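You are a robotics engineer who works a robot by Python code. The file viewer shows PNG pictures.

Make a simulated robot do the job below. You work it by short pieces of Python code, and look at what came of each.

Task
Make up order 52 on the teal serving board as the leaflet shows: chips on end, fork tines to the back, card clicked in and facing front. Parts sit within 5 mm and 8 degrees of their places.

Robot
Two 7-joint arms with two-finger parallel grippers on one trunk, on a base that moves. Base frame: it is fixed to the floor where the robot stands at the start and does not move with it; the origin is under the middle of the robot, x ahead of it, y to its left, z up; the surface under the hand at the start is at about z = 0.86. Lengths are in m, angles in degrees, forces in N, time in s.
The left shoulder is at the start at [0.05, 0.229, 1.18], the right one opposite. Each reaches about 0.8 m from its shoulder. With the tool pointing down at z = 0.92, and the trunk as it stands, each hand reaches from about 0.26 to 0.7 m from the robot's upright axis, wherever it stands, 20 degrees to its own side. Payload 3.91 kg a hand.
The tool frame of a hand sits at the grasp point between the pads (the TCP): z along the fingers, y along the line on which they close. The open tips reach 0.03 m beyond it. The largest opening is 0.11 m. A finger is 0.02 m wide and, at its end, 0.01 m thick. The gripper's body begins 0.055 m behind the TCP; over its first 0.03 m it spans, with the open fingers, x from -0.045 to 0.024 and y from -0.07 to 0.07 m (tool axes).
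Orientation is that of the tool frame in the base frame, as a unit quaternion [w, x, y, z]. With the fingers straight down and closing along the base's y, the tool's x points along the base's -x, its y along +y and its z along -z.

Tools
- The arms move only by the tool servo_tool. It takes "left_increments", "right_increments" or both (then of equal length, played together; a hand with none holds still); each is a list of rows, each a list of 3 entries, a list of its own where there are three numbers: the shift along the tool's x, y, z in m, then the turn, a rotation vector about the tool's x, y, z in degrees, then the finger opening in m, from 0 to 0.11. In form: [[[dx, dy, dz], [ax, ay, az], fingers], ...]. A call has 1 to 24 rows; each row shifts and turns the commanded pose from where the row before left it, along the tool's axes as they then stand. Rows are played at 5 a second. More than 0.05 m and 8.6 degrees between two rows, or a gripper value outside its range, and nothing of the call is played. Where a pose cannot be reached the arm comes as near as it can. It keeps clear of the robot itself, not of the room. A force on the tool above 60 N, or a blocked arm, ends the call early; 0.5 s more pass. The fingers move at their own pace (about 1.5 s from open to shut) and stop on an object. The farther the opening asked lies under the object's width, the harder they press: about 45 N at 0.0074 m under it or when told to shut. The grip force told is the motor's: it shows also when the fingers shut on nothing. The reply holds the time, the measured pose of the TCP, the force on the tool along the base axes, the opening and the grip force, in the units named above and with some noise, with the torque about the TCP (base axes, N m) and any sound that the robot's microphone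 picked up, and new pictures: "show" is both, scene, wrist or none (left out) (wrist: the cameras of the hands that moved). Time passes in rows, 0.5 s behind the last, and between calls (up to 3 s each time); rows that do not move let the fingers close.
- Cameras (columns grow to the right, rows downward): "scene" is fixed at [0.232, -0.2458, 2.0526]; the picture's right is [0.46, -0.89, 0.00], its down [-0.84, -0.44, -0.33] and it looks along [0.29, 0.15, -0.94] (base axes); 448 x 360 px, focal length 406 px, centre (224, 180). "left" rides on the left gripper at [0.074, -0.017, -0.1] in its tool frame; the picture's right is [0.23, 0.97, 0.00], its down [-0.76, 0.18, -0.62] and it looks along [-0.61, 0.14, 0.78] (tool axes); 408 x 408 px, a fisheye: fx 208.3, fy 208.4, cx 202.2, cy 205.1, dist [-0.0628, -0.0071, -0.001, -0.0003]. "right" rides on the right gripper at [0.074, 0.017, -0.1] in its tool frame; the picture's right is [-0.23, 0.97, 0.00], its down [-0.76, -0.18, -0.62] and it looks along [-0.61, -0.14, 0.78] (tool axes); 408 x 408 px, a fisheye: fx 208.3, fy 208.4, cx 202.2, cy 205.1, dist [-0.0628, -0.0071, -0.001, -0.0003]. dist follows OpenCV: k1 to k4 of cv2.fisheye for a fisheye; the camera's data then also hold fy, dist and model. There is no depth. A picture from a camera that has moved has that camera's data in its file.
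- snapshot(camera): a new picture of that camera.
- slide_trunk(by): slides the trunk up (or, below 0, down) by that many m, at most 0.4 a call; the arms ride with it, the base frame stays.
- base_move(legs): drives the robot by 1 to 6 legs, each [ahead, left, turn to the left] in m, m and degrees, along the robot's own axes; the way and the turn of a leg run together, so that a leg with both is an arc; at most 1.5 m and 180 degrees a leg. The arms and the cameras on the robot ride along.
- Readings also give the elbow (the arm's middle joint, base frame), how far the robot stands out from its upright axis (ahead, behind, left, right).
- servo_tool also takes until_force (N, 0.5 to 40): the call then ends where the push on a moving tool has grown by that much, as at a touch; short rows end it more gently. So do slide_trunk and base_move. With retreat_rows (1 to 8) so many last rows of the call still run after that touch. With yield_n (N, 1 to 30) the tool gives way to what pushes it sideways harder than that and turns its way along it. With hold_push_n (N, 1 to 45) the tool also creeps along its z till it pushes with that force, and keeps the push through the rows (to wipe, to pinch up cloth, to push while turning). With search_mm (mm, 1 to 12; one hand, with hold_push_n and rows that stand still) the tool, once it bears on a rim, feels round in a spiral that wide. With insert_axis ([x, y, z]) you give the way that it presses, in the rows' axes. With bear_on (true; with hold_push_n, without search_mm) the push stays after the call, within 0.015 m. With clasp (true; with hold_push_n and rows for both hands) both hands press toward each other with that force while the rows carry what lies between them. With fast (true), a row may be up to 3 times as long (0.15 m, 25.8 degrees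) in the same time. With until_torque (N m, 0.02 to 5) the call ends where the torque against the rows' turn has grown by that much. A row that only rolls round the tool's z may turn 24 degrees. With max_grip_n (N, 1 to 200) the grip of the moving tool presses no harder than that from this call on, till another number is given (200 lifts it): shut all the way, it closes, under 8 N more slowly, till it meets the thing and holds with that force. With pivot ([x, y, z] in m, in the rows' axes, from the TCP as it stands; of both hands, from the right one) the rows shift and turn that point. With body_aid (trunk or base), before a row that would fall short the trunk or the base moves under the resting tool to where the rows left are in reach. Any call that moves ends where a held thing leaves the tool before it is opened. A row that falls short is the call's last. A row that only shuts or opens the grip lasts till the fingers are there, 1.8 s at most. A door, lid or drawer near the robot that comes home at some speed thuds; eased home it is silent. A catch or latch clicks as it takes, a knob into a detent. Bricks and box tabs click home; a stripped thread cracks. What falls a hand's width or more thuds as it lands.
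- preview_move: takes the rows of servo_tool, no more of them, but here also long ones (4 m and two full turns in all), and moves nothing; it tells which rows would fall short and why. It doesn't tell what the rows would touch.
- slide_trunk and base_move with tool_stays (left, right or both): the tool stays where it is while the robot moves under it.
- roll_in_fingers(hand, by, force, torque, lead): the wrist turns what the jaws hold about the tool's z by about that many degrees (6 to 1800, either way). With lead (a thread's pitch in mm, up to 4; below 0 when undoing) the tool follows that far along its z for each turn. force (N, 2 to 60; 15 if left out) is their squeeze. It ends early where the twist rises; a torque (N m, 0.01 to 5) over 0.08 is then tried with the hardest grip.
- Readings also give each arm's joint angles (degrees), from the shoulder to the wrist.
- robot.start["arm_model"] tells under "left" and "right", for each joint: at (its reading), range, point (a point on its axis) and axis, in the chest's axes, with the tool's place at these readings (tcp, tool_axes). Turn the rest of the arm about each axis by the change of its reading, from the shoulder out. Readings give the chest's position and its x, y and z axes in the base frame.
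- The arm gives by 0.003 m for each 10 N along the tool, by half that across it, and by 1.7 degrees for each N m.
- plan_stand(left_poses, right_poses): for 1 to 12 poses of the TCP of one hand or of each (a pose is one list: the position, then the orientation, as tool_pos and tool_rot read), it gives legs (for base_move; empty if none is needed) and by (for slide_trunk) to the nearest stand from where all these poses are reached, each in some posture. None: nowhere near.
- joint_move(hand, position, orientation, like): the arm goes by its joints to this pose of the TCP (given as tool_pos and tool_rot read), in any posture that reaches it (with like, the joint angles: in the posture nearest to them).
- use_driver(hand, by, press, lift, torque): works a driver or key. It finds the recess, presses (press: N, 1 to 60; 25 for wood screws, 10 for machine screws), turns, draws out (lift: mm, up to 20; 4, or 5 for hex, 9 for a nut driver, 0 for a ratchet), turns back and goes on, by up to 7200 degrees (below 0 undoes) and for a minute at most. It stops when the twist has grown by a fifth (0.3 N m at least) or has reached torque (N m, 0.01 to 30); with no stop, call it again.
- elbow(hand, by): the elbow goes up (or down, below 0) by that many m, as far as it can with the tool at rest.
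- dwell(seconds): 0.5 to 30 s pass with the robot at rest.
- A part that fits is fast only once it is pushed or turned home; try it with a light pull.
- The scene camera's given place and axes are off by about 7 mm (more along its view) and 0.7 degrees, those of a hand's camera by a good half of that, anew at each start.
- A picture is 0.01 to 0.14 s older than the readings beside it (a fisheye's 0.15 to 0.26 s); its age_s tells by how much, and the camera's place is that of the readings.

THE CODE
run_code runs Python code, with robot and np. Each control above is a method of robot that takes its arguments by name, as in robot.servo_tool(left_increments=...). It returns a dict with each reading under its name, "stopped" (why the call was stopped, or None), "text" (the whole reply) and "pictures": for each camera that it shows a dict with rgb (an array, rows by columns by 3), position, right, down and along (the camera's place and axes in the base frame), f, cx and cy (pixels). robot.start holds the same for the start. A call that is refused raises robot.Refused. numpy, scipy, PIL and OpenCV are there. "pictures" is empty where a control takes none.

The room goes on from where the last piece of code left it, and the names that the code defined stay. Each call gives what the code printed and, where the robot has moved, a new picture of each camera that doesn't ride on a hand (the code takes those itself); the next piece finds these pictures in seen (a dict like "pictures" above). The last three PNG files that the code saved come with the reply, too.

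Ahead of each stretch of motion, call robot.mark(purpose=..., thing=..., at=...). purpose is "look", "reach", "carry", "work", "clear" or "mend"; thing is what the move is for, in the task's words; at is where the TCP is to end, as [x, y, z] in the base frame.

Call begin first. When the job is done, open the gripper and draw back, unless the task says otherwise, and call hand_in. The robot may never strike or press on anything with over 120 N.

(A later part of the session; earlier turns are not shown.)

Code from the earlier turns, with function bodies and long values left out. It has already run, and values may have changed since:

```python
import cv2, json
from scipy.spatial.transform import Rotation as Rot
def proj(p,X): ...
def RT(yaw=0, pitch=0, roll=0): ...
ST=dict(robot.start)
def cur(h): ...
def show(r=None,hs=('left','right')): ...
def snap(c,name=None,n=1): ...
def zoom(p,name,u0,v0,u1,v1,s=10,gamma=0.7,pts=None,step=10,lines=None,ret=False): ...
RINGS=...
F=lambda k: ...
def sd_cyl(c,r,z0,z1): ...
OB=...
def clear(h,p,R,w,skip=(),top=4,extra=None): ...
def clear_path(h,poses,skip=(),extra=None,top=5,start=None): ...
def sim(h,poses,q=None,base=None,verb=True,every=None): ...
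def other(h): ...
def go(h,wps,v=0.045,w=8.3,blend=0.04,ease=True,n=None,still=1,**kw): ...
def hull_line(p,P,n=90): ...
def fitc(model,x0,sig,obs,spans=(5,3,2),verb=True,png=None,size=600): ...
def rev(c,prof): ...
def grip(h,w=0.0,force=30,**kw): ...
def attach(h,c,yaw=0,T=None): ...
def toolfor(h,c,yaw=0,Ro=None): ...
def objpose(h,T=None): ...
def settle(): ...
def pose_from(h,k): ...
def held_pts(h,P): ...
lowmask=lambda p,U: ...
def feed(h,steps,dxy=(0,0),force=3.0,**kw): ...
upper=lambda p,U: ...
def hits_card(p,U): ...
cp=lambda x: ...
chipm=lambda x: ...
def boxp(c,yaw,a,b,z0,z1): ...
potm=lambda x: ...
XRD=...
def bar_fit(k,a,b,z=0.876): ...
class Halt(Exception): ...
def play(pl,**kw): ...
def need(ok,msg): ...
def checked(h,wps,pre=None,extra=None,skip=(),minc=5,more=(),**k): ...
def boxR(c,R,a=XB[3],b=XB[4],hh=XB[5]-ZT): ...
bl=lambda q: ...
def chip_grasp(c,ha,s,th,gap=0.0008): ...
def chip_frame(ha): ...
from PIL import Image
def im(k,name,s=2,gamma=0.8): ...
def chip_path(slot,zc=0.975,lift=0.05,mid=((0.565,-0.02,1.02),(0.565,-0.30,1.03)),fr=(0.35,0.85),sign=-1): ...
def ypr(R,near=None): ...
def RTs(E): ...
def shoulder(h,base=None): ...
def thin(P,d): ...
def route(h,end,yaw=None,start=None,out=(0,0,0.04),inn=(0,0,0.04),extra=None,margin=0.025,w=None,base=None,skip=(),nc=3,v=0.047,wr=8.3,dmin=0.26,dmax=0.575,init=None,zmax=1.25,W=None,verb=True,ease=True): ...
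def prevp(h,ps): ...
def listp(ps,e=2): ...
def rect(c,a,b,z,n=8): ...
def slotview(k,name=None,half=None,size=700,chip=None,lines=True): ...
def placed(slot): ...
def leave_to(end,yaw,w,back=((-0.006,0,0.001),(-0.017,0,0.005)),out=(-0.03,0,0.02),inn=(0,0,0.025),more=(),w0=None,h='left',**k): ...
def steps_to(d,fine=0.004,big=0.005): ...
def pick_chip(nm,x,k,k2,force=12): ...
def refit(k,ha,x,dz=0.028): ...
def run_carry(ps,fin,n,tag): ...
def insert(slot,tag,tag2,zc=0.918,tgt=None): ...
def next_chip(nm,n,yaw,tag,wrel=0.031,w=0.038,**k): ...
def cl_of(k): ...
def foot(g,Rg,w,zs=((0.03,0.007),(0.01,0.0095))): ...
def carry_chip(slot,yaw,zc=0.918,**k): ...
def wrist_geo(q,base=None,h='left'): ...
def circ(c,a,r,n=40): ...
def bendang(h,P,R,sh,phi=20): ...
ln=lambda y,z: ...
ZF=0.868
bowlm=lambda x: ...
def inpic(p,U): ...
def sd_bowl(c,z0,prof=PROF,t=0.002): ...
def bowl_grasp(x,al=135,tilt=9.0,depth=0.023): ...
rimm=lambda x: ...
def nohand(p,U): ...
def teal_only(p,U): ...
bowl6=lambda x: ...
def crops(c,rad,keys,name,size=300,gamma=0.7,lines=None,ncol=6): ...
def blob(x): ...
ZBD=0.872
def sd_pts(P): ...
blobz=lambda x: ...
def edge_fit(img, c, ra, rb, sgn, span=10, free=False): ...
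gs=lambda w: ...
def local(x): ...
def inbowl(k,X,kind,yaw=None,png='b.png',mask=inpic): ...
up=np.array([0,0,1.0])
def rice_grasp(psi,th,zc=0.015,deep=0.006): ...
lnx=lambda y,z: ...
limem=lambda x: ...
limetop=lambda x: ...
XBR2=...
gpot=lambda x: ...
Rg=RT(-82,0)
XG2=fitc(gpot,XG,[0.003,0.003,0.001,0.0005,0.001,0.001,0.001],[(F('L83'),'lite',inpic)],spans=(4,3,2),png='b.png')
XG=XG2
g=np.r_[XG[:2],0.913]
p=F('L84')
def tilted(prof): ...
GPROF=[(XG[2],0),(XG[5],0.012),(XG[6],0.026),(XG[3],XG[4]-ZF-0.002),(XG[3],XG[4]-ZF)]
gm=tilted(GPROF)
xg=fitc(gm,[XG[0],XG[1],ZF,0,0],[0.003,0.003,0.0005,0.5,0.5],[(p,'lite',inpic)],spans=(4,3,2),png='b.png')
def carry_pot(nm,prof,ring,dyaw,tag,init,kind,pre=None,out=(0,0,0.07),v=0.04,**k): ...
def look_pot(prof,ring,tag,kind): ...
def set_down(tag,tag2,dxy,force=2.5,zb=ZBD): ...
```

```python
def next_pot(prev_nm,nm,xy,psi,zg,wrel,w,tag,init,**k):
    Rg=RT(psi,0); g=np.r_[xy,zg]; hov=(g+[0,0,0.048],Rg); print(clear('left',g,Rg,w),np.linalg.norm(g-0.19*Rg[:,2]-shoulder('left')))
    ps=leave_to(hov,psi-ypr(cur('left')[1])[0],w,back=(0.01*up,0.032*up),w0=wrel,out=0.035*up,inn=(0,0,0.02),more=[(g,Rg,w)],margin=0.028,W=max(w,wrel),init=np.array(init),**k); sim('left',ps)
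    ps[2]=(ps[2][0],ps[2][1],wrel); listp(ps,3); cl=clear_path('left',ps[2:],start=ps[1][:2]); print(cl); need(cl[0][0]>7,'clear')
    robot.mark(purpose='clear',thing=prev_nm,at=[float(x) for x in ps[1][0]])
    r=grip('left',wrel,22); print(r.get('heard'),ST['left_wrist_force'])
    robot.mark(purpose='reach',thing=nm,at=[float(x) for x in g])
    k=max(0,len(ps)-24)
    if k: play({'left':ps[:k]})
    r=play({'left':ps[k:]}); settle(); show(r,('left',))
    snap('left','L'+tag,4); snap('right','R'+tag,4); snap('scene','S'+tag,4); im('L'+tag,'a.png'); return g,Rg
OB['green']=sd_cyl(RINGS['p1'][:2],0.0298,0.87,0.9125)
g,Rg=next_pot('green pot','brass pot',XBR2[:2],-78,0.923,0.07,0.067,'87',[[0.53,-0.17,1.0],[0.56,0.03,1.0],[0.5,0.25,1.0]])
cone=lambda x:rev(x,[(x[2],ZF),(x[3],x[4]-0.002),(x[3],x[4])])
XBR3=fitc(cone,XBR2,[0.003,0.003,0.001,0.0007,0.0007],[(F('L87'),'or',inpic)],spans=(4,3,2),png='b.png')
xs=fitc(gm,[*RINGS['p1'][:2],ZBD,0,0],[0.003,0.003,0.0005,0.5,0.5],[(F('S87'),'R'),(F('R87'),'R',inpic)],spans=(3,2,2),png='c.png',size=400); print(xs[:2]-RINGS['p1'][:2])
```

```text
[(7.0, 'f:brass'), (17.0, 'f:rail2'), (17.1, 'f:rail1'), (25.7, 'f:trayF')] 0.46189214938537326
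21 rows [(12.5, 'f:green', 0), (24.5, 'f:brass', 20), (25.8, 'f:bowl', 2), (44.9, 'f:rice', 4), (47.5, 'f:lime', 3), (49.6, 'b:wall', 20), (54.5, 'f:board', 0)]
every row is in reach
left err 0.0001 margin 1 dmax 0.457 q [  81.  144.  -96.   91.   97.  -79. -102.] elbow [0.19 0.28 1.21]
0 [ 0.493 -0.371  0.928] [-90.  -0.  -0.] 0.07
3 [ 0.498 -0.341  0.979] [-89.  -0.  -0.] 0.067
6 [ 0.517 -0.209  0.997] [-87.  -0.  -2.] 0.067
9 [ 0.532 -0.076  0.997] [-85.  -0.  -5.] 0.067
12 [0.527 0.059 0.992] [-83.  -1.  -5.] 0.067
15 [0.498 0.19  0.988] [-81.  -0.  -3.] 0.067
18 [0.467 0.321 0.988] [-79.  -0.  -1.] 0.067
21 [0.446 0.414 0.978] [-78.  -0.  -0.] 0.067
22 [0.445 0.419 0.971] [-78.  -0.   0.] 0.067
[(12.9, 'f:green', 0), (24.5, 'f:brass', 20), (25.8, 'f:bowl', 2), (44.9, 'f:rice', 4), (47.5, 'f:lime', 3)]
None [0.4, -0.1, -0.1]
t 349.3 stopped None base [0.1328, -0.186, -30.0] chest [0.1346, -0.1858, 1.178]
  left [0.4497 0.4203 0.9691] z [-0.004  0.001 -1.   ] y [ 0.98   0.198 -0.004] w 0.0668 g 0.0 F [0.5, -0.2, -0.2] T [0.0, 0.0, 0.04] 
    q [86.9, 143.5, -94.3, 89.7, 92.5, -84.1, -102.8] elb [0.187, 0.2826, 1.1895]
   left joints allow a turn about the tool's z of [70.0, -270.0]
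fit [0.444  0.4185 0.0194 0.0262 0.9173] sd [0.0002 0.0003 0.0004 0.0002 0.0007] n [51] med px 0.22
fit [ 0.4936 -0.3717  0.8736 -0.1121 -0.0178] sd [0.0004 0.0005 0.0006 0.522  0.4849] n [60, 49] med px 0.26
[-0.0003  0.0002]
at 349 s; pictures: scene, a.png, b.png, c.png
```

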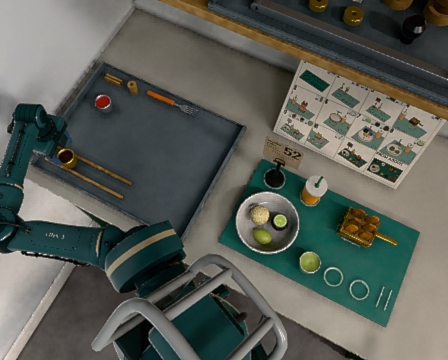

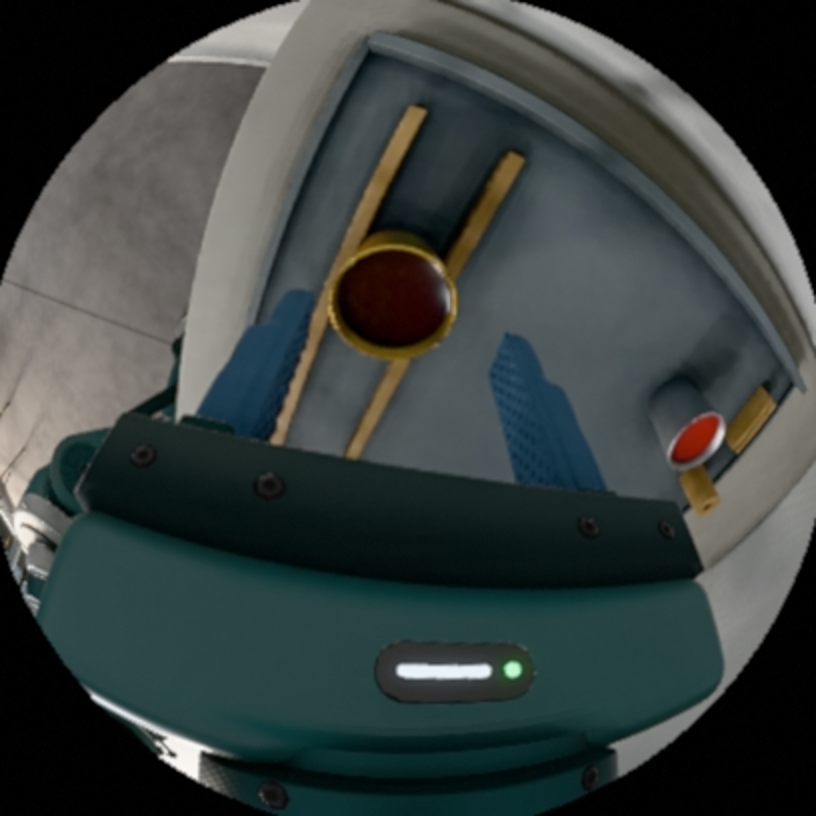

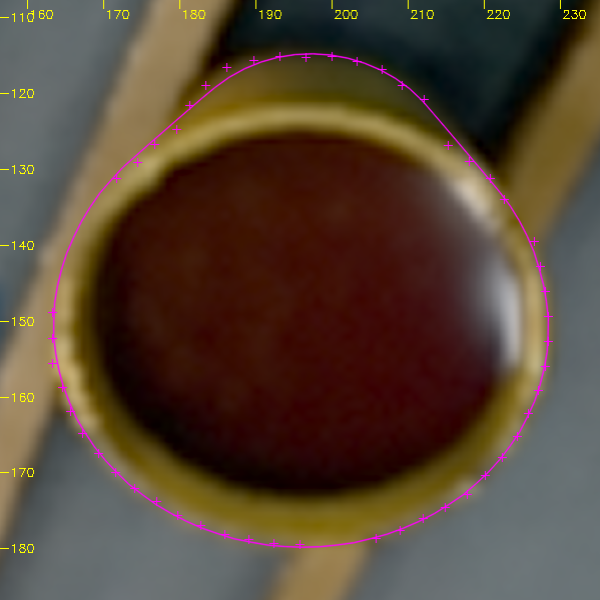

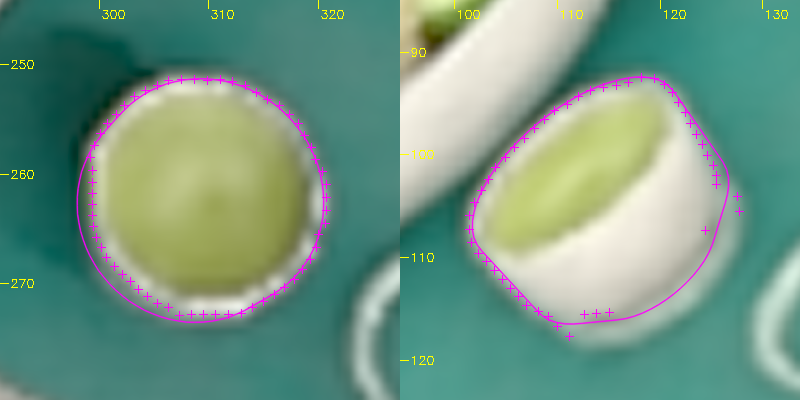

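```python
def pick_pot(X,Rg,zg,w,tag,tag2,kind,prof,force=22):
    pose_from('left','L'+tag); g=np.r_[X[:2],zg]; p0=cur('left')[0]
    r=go('left',[(np.r_[X[:2],p0[2]-0.018],Rg,w),(g,Rg,w)],v=0.018,blend=0.008,still=0); print(cur('left')[0],ST['left_wrist_force'])
    r=grip('left',0.0,force); settle(); show(None,('left',)); print(ST['left_mean force'])
    snap('left','L'+tag2,4); im('L'+tag2,'a.png'); p=F('L'+tag2); print(p['T'][0]); pose_from('left','L'+tag2)
    return fitc(tilted(prof),[X[0],X[1],ZF,0,0],[0.003,0.003,0.0005,0.5,0.5],[(p,kind,inpic)],spans=(4,3,2),png='b.png')
BPROF=[(XBR3[2],0),(XBR3[3],XBR3[4]-ZF-0.002),(XBR3[3],XBR3[4]-ZF)]
xg=pick_pot(XBR3,Rg,0.922,0.067,'87','88','or',BPROF)
```

```text
[0.4441 0.4187 0.9216] [-0.2, -0.4, -0.1]
t 352.5 stopped None base [0.1328, -0.186, -30.0] chest [0.1346, -0.1858, 1.178]
  left [0.4437 0.4171 0.9232] z [ 0.004  0.002 -1.   ] y [0.977 0.212 0.004] w 0.0496 g 21.1 F [0.0, 0.2, 0.7] T [0.03, -0.03, 0.0] 
    q [91.6, 144.1, -101.4, 89.7, 88.7, -79.2, -102.1] elb [0.1818, 0.2797, 1.17]
[0.76, -0.23, 0.38]
[0.4447 0.4174 0.9223]
fit [ 0.445   0.4167  0.8666  0.0536 -0.0454] sd [0.0003 0.0004 0.0005 0.4387 0.4661] n [37] med px 0.31
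at 353 s; pictures: scene, a.png, b.png
```

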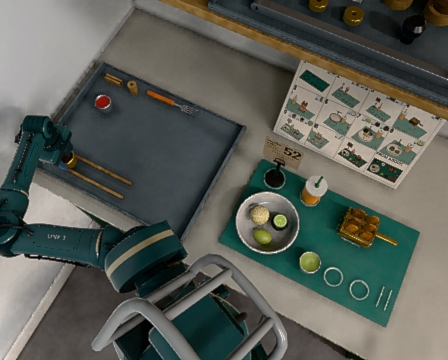

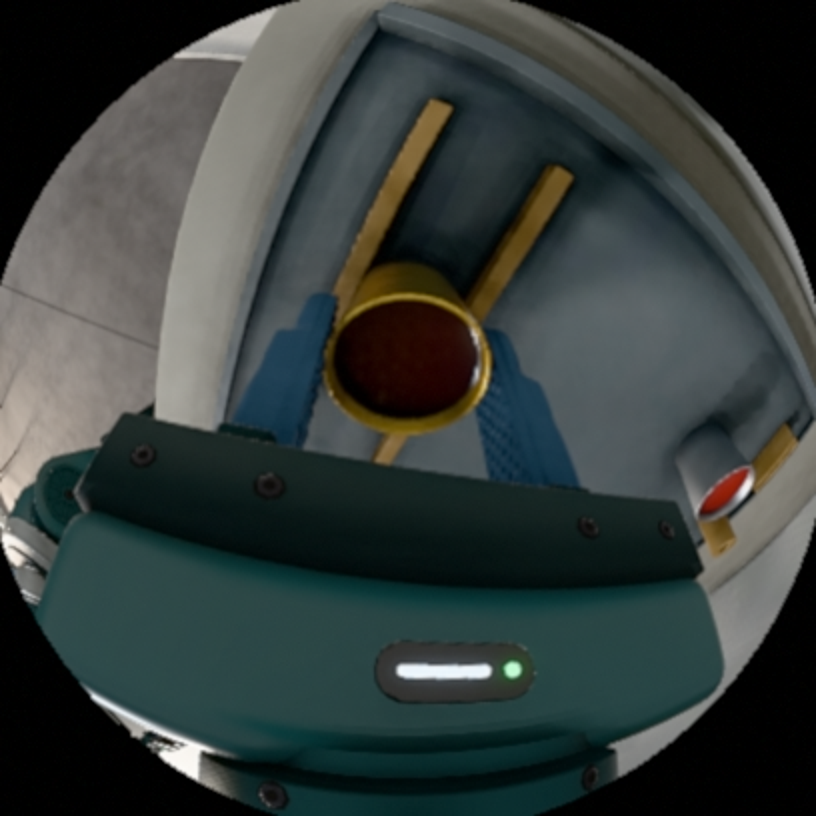

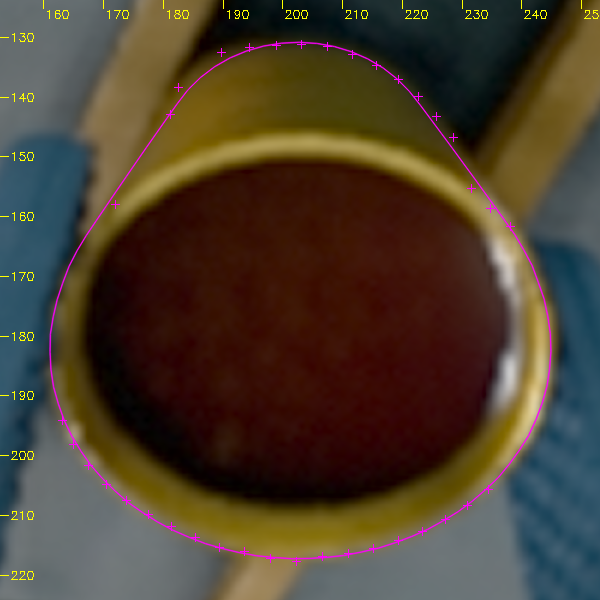

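```python
attach('left',(0.4449,0.4172,ZF-0.0005),0); OB.pop('brass',None); p0,R0=cur('left')
pre=[(p0+[0,0,0.006],R0,0.0),(p0+[0,0,0.02],R0,0.0),(p0+[0.002,-0.003,0.042],R0,0.0)]
try: c,x=carry_pot('brass pot',BPROF,'p2',-12,'89',[[0.52,0.2,1.0],[0.56,-0.03,1.01],[0.51,-0.27,1.02]],'or',pre=pre,out=(0.01,-0.02,0.03),v=0.0485)
except Halt as e: print('HALT',e)
```

```text
[(26.5, 'f:board'), (38.5, 'f:counter'), (44.9, 'f:green'), (72.8, 'b:green')] 0.48541741419833717
22 rows [(20.0, 'x:board', 21), (21.5, 'x:green', 19), (25.3, 'x:bowl', 12), (32.0, 'x:counter', 21), (36.2, 'x:rice', 12), (36.9, 'x:rail2', 0), (37.1, 'x:rail1', 0)]
0 [0.445 0.417 0.928] [-78.  -0.   0.] 0.0
3 [0.462 0.374 0.984] [-78.  -0.   0.] 0.0
6 [0.504 0.238 0.994] [-80.  -0.   0.] 0.0
9 [0.539 0.098 0.997] [-82.  -0.   0.] 0.0
12 [ 0.555 -0.045  1.004] [-84.  -0.   0.] 0.0
15 [ 0.55  -0.188  1.013] [-86.  -0.   0.] 0.0
18 [ 0.53  -0.331  1.015] [-87.  -0.   0.] 0.0
21 [ 0.497 -0.443  0.975] [-90.  -0.   0.] 0.0
23 [ 0.494 -0.45   0.945] [-90.  -0.   0.] 0.0
left err 0.0001 margin 2 dmax 0.483 q [ 86.   5. -93.  83.  87. -86.  18.] elbow [ 0.57 -0.16  1.16]
every row is in reach
[(20.0, 'x:board', 20), (21.5, 'x:green', 18), (25.3, 'x:bowl', 11), (32.0, 'x:counter', 20)]
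t 358.3 stopped None base [0.1328, -0.186, -30.0] chest [0.1347, -0.1855, 1.1777]
  left [ 0.4937 -0.4489  0.9482] z [ 0.001 -0.004 -1.   ] y [1.    0.006 0.001] w 0.0496 g 21.5 F [0.0, -0.4, -2.0] T [-0.03, -0.03, 0.03] 
    q [83.3, 5.9, -88.6, 83.6, 83.1, -89.7, 18.0] elb [0.5663, -0.1561, 1.142]
   left joints allow a turn about the tool's z of [190.0, -160.0]
[0.04, 0.11, -0.49]
fit [ 0.4945 -0.4507  0.8919  0.7428  0.3528] sd [0.0003 0.0003 0.0005 0.8347 0.6903] n [39] med px 0.17
kin [ 0.4944 -0.4502  0.8934] to ring [-0.0005  0.0003] fit to ring [-0.0007  0.0008]
at 358 s; pictures: scene, a.png, b.png
```

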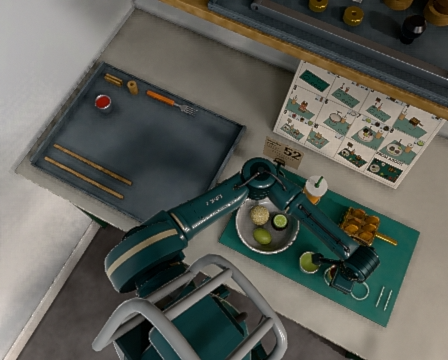

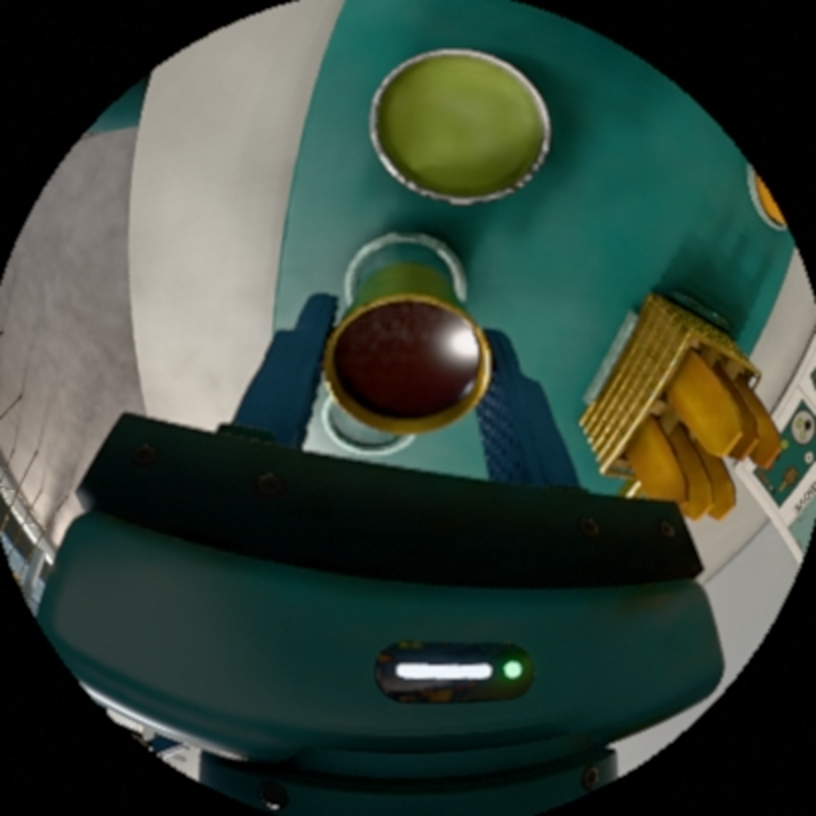

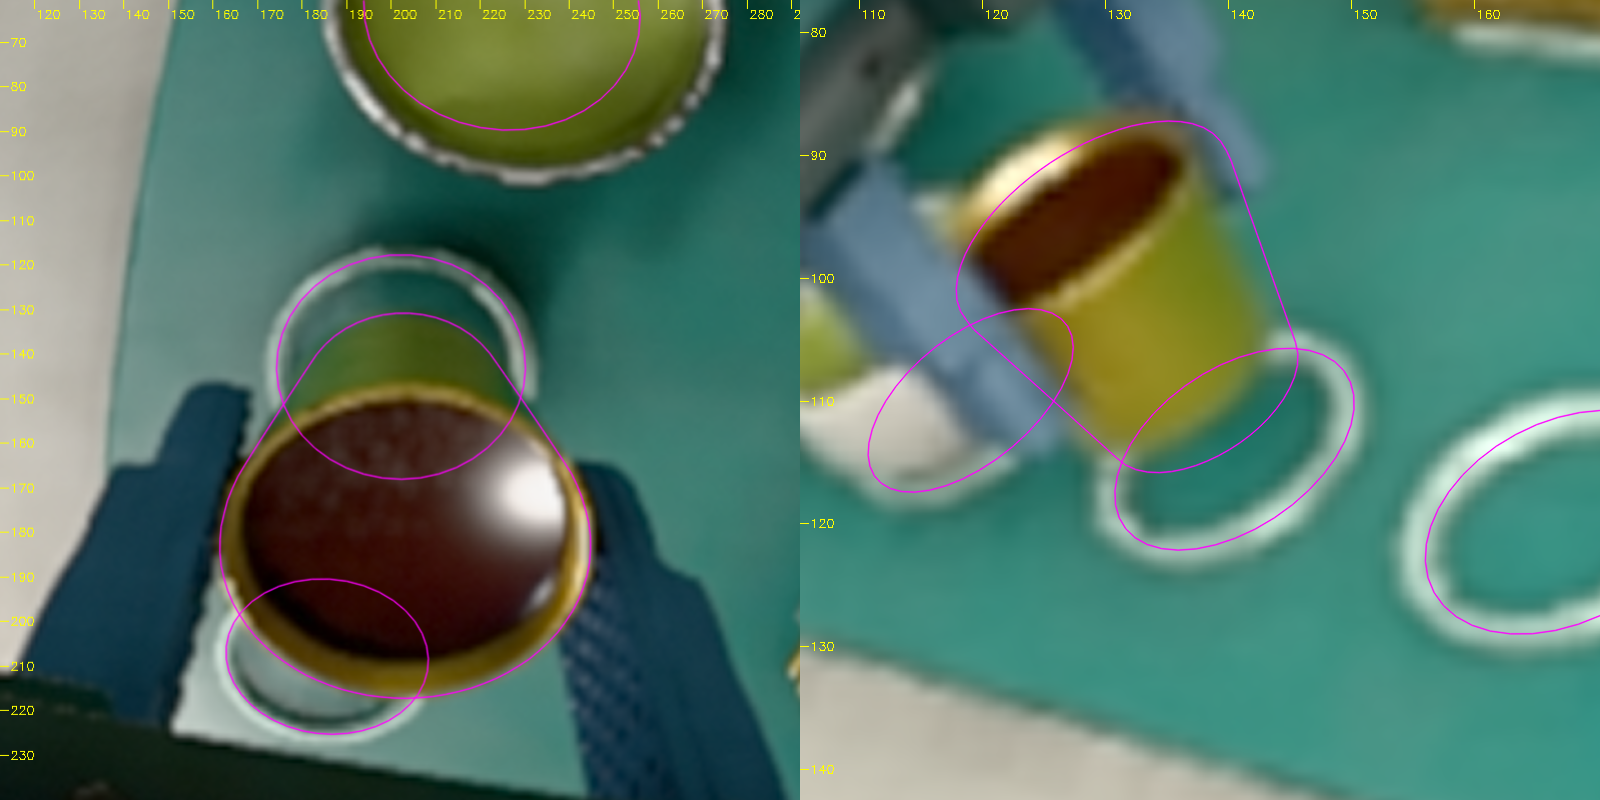

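```python
def joint_pot(prof,ring,tag,kinds):
    P=rev([0,0],prof); m=lambda x:(P*[x[5],x[5],x[6]])@Rot.from_rotvec(np.radians([x[3],x[4],0])).as_matrix().T+x[:3]
    c,Q=objpose('left',F('L'+tag)['T'])
    x=fitc(m,[*c,0,0,1,1],[0.002,0.002,0.002,1,1,0.03,0.03],[(F('L'+tag),kinds[0],inpic),(F('R'+tag),kinds[1],inpic)],spans=(3,2,2),png='c.png',size=500)
    d=np.array(RINGS[ring][:2])-x[:2]; print('to ring',d); return x,d
x,d=joint_pot(BPROF,'p2','89',('or','or'))
need(np.abs(d).max()<0.003,'far')
set_down('89','90',d*0.5+np.array([-0.0005,0.0003])*0.5); c,x=look_pot(BPROF,'p2','90','or'); x,d=joint_pot(BPROF,'p2','90',('or','or'))
```

```text
fit [ 0.4938 -0.4476  0.8982  0.2007  0.181   0.9481  0.9771] sd [0.0003 0.0003 0.0006 0.6535 0.5554 0.008  0.0161] n [39, 50] med px 0.18
to ring [ 0.     -0.0023]
t 360.8 stopped None base [0.1328, -0.186, -30.0] chest [0.134, -0.1851, 1.1806]
  left [ 0.4946 -0.4479  0.922 ] z [ 0.003 -0.003 -1.   ] y [1.    0.006 0.003] w 0.0496 g 21.1 F [-1.2, -1.1, -0.7] T [0.0, 0.03, -0.01] 
    q [81.0, 5.6, -91.1, 82.2, 81.2, -86.6, 17.3] elb [0.5624, -0.1588, 1.1313]
sank 0.02618281910889564
fit [ 0.495  -0.4504  0.8661 -0.2338  1.0456] sd [0.0005 0.0007 0.0006 0.8099 0.9117] n [31] med px 0.25
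kin [ 0.4953 -0.4492  0.8678] to ring [-0.0014 -0.0007] fit to ring [-0.0011  0.0005]
fit [ 0.4948 -0.4473  0.8737  0.4246  0.172   0.9749  0.9224] sd [0.0004 0.0003 0.0006 0.6968 0.7851 0.0091 0.0176] n [32, 48] med px 0.13
to ring [-0.0009 -0.0026]
at 361 s; pictures: scene, b.png, c.png
```

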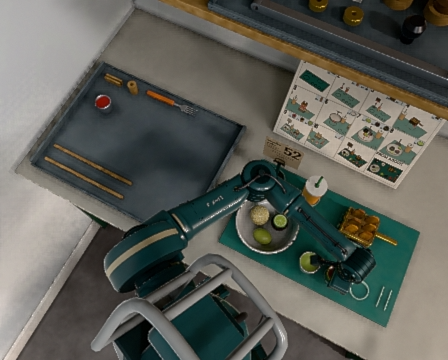

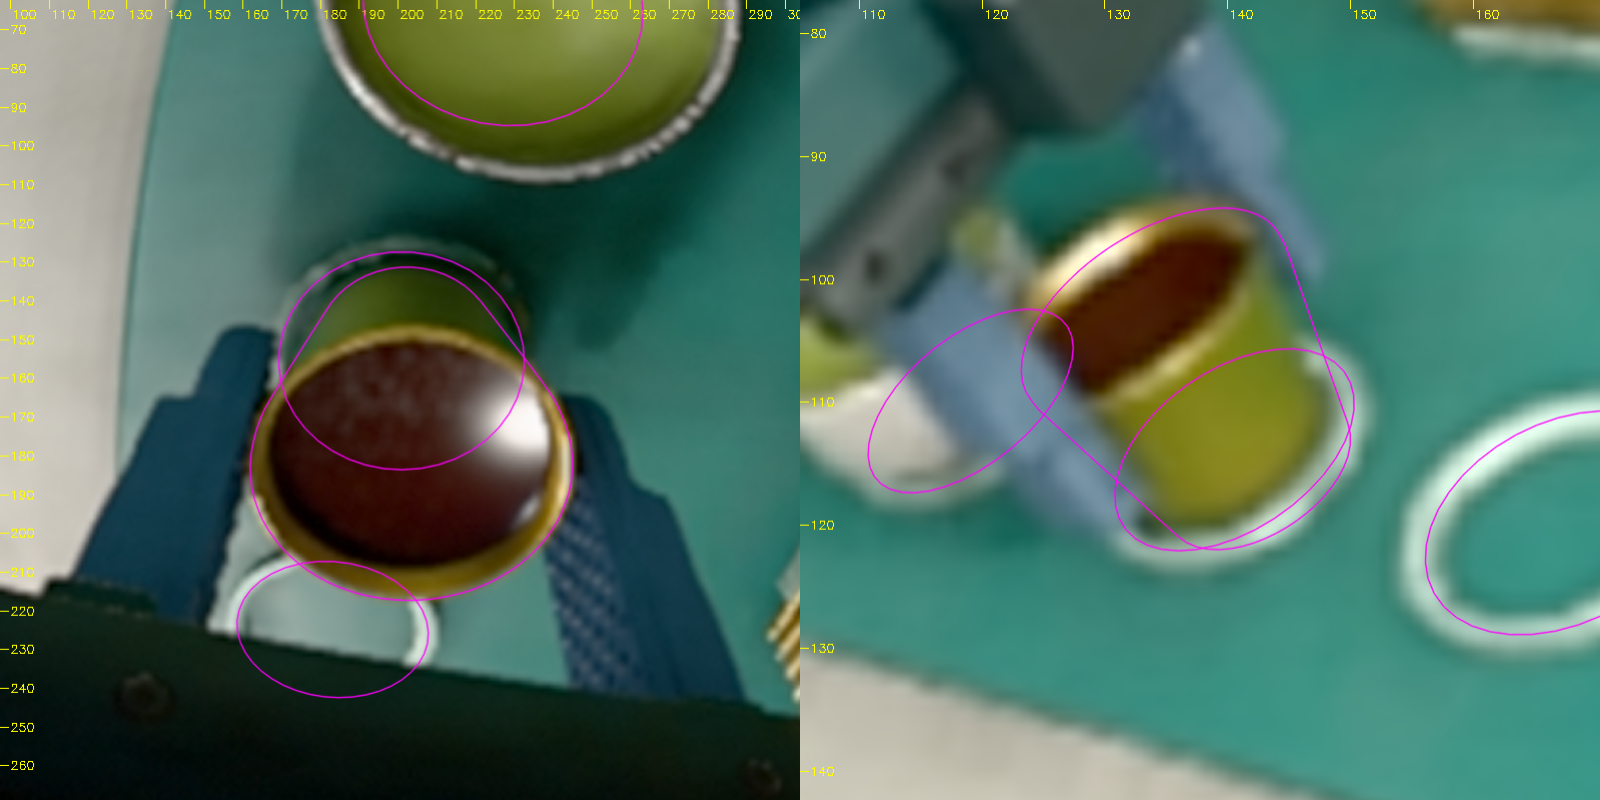

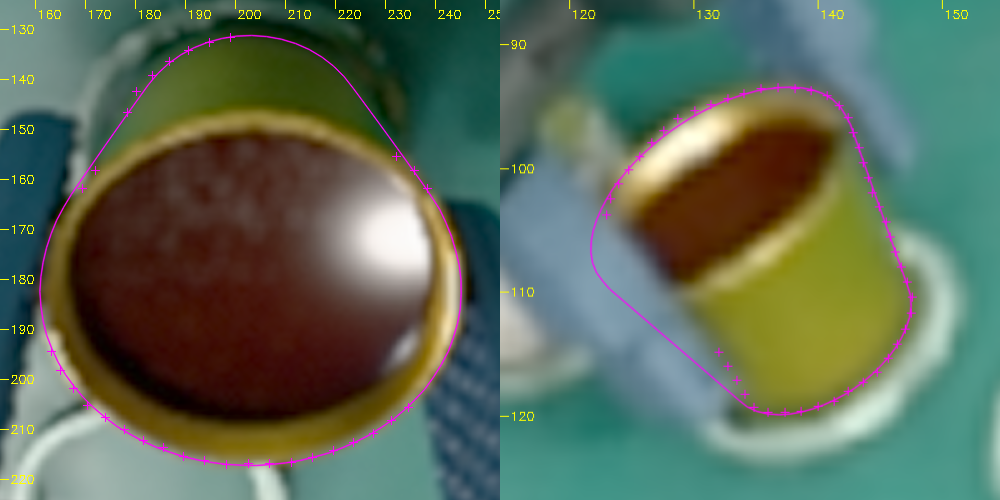

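```python
pose_from('left','L90'); z0=cur('left')[0][2]
r=feed('left',[1.2]*6,dxy=(-0.0008,-0.0006),force=2.5); show(None,('left',)); print('sank',z0-cur('left')[0][2])
snap('left','L91',4); snap('right','R91',4); pose_from('left','L91'); c,x=look_pot(BPROF,'p2','91','or'); x,d=joint_pot(BPROF,'p2','91',('or','or'))
```

```text
t 361.9 stopped stopped in row 3 (left hand): the force on the tool changed by as much as was asked; the commanded pose now lies on the row's line, as far along as the tool got base [0.1328, -0.186, -30.0] chest [0.1341, -0.1851, 1.1804]
  left [ 0.4952 -0.4488  0.9217] z [ 0.001 -0.004 -1.   ] y [1.    0.006 0.001] w 0.0496 g 21.8 F [-0.4, -0.2, -0.4] T [0.0, -0.01, -0.01] 
    q [80.9, 5.5, -91.1, 82.1, 81.2, -86.6, 17.3] elb [0.5624, -0.1588, 1.1313]
sank 0.0008259483933504841
fit [ 0.4956 -0.4498  0.8668 -0.7487 -0.7839] sd [0.0004 0.0006 0.0005 0.8628 0.8458] n [31] med px 0.21
kin [ 0.4954 -0.4498  0.8672] to ring [-0.0015 -0.0001] fit to ring [-0.0017 -0.0001]
fit [ 0.495  -0.4473  0.8741  1.283   0.0348  0.9853  0.8964] sd [0.0003 0.0003 0.0006 0.7714 0.6732 0.0077 0.0171] n [33, 46] med px 0.15
to ring [-0.0012 -0.0026]
at 362 s; pictures: scene, b.png, c.png
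```

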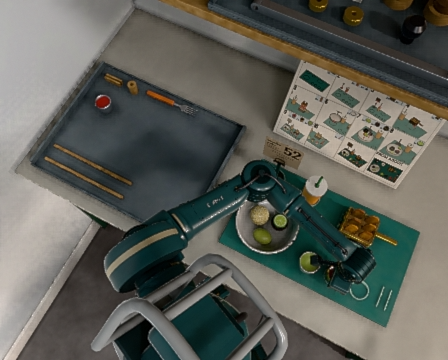

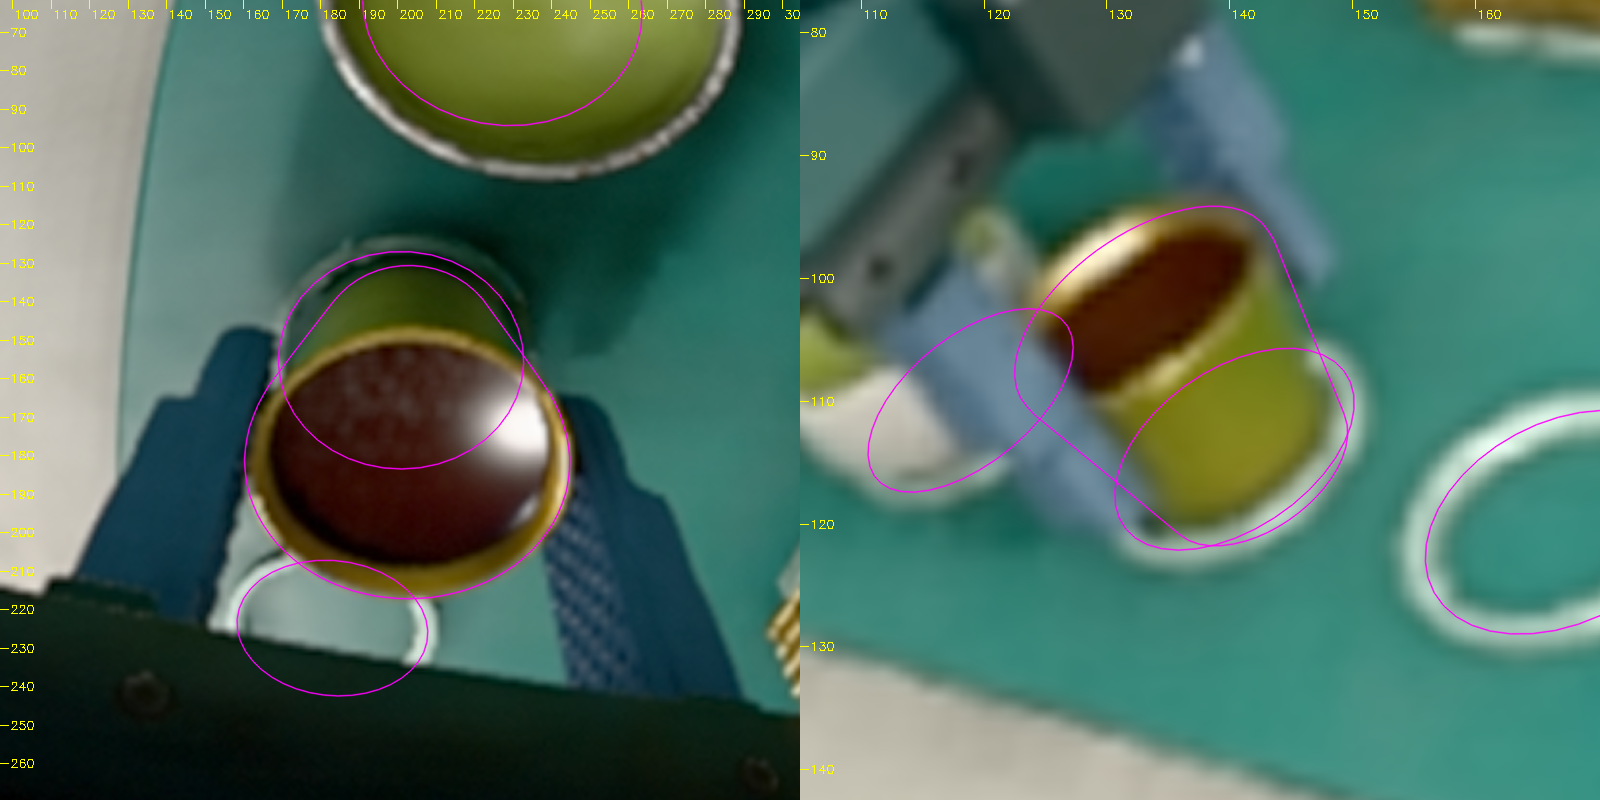

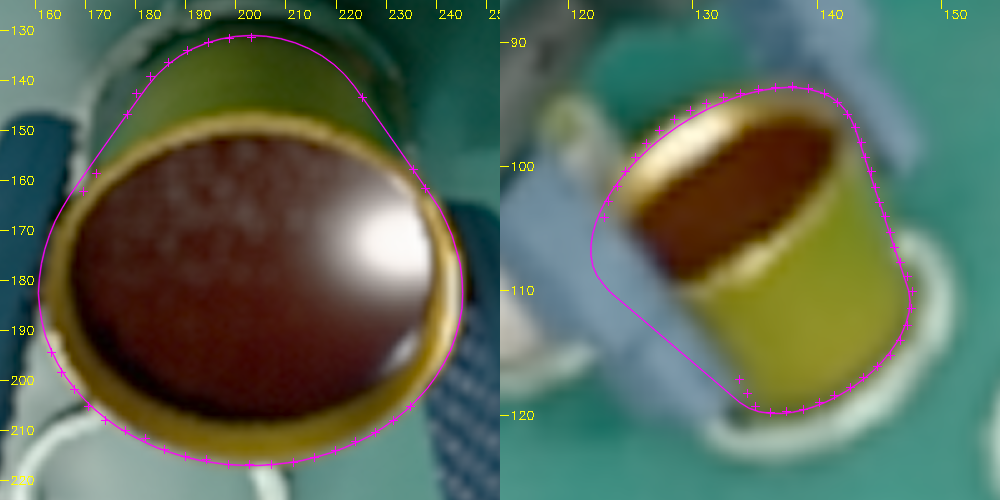

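```python
OB['brass']=sd_cyl((0.4945,-0.449),0.0265,0.87,0.919)
g,Rg=next_pot('brass pot','red pot',XRD[:2],-70,0.92,0.064,0.066,'92',[[0.54,-0.22,1.0],[0.58,0.0,1.0],[0.62,0.23,1.0]],dmax=0.585,v=0.049)
XRD2=fitc(cone,XRD,[0.003,0.003,0.001,0.0007,0.0015],[(F('L92'),'any',inpic)],spans=(4,3,2),png='b.png')
BP2=[(0.0188,0),(0.0256,0.043),(0.0256,0.045)]
xs=fitc(tilted(BP2),[*RINGS['p2'][:2],ZBD,0,0],[0.003,0.003,0.001,0.5,0.5],[(F('S92'),'or'),(F('R92'),'or',inpic)],spans=(3,2,2),png='c.png',size=400); print(xs[:2]-RINGS['p2'][:2])
```

```text
[(7.5, 'f:red'), (24.0, 'f:trayfloor'), (32.0, 'f:counter'), (46.3, 'b:wall')] 0.5764486138344824
22 rows [(10.7, 'f:brass', 0), (24.2, 'f:red', 21), (24.8, 'f:bowl', 4), (33.5, 'f:rice', 6), (37.1, 'f:green', 2), (39.5, 'f:lime', 5), (44.1, 'f:egg', 5)]
every row is in reach
left err 0.0000 margin 11 dmax 0.573 q [ 82. 103. -92.  49.  98. -84. -96.] elbow [0.4  0.28 1.19]
0 [ 0.495 -0.449  0.932] [-90.   0.   0.] 0.064
3 [ 0.502 -0.414  0.978] [-89.   0.   0.] 0.066
6 [ 0.528 -0.276  0.983] [-86.   0.   0.] 0.066
9 [ 0.554 -0.138  0.984] [-83.   0.   0.] 0.066
12 [0.58  0.001 0.987] [-80.   0.   0.] 0.066
15 [0.605 0.139 0.985] [-76.   0.   0.] 0.066
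18 [0.631 0.277 0.985] [-73.   0.   0.] 0.066
21 [0.655 0.401 0.981] [-71.   0.   0.] 0.066
23 [0.66  0.427 0.968] [-70.  -0.   0.] 0.066
[(10.3, 'f:brass', 0), (24.2, 'f:red', 21), (24.8, 'f:bowl', 4), (33.5, 'f:rice', 6), (37.1, 'f:green', 2)]
None [0.8, 0.1, -0.5]
t 368.2 stopped None base [0.1328, -0.186, -30.0] chest [0.1345, -0.1849, 1.1797]
  left [0.6586 0.4264 0.9731] z [ 0.005  0.004 -1.   ] y [0.941 0.339 0.006] w 0.066 g 0.1 F [0.6, 0.0, 0.2] T [-0.03, -0.01, 0.02] 
    q [83.0, 104.2, -91.1, 49.5, 96.3, -84.9, -95.3] elb [0.3955, 0.284, 1.1853]
   left joints allow a turn about the tool's z of [70.0, -260.0]
fit [0.6595 0.426  0.0134 0.0249 0.914 ] sd [0.0005 0.0006 0.0008 0.0003 0.0017] n [53] med px 0.33
fit [ 0.4946 -0.4495  0.8749 -0.482  -0.2005] sd [0.0005 0.0009 0.0007 1.4777 0.5591] n [60, 60] med px 0.23
[0.0008 0.0004]
at 368 s; pictures: scene, a.png, b.png, c.png
```

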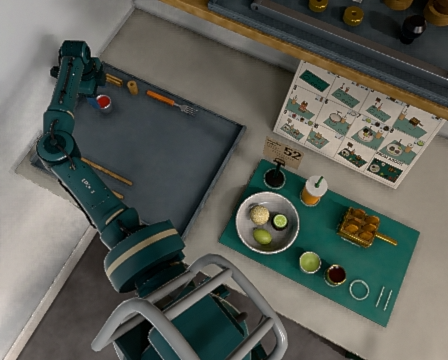

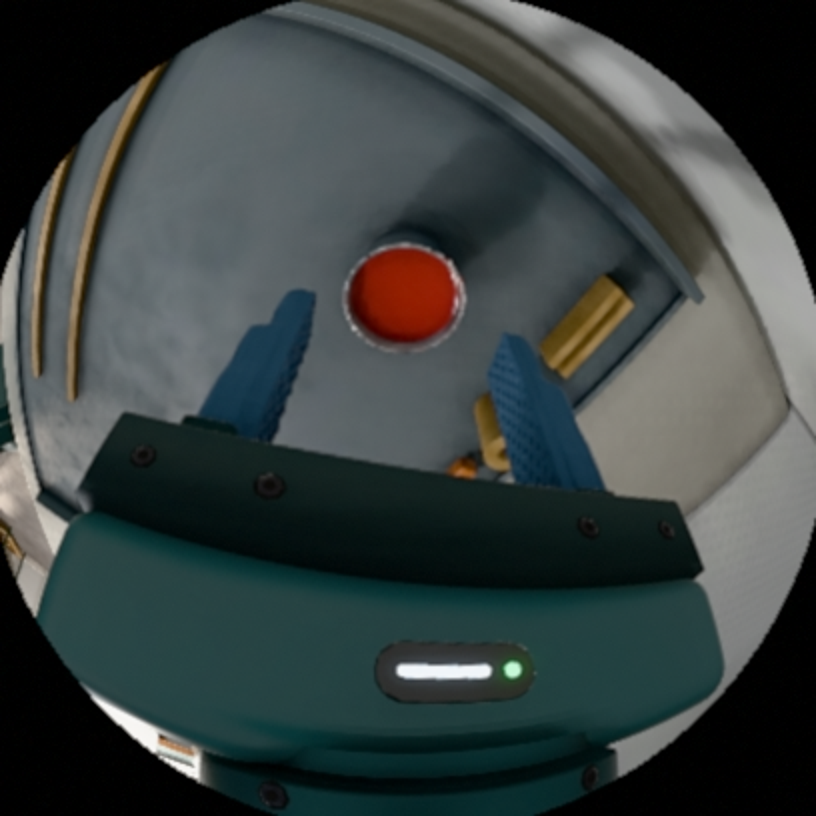

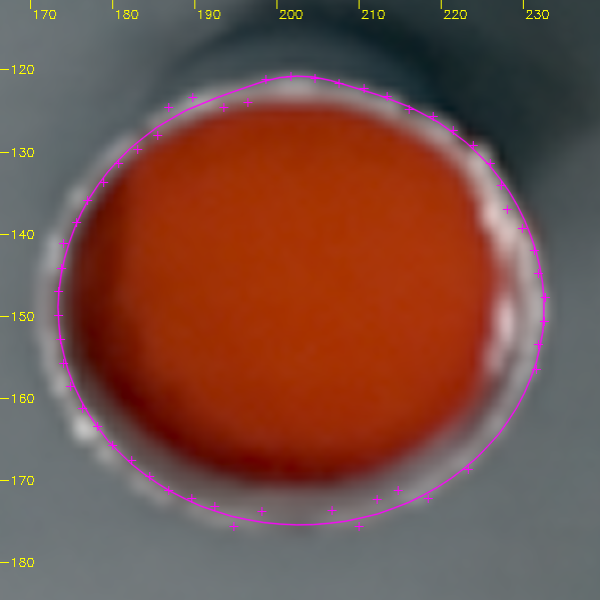

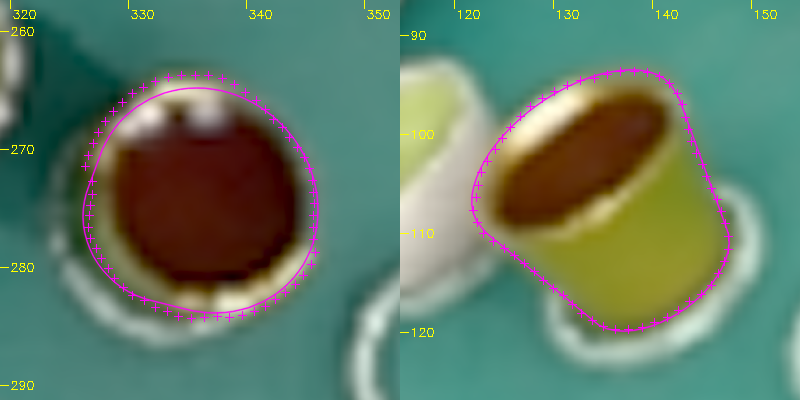

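```python
rim1=lambda x:rev(x,[(x[2],x[3]-0.001),(x[2],x[3])])
xr=fitc(rim1,[0.659,0.426,0.0256,0.915],[0.003,0.003,0.001,0.002],[(F('L92'),(0.2,0.4,0.4),inpic)],spans=(2,1.5,1.5),png='c.png',size=450)
xr2=fitc(rim1,xr,[0.003,0.003,0.001,0.002],[(F(k),(0.2,0.4,0.4),inpic) for k in('L92','L57','L53','L54','L58')],spans=(2,1.5,1.5))
RPROF=[(0.018,0),(xr2[2],xr2[3]-ZF-0.002),(xr2[2],xr2[3]-ZF)]
xr=fitc(rim1,xr2,[0.003,0.003,0.0002,0.0003],[(F('L92'),(0.2,0.4,0.4),inpic)],spans=(2,1.5,1.5))
need(np.linalg.norm(xr[:2]-XRD[:2])<0.004,'fit')
xg=pick_pot(xr,Rg,0.92,0.066,'92','93',(0.2,0.4,0.4),RPROF[1:])
```

```text
fit [0.6583 0.4255 0.0257 0.9151] sd [0.0005 0.0007 0.0003 0.0018] n [55] med px 0.16
fit [0.6588 0.4252 0.0256 0.9143] sd [0.0001 0.0001 0.0001 0.0001] n [55, 59, 53, 23, 45] med px 0.38
fit [0.6585 0.4252 0.0258 0.9143] sd [0.0001 0.0002 0.0001 0.0003] n [55] med px 0.16
[0.658  0.4256 0.9191] [0.6, -0.2, 0.5]
t 371.1 stopped None base [0.1328, -0.186, -30.0] chest [0.1345, -0.1849, 1.1797]
  left [0.658  0.4261 0.9192] z [-0.006 -0.001 -1.   ] y [ 0.938  0.345 -0.006] w 0.0495 g 20.2 F [-0.3, 0.4, 0.6] T [-0.02, -0.01, 0.0] 
    q [83.4, 101.6, -105.2, 47.0, 106.1, -75.5, -96.7] elb [0.4101, 0.2745, 1.1782]
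[-0.09, 0.09, 0.2]
[0.659  0.4258 0.9192]
fit [ 0.6583  0.4253  0.8681 -0.0953  0.7955] sd [0.0006 0.0005 0.0004 0.4359 0.6717] n [34] med px 0.12
at 371 s; pictures: scene, c.png, a.png, b.png
```

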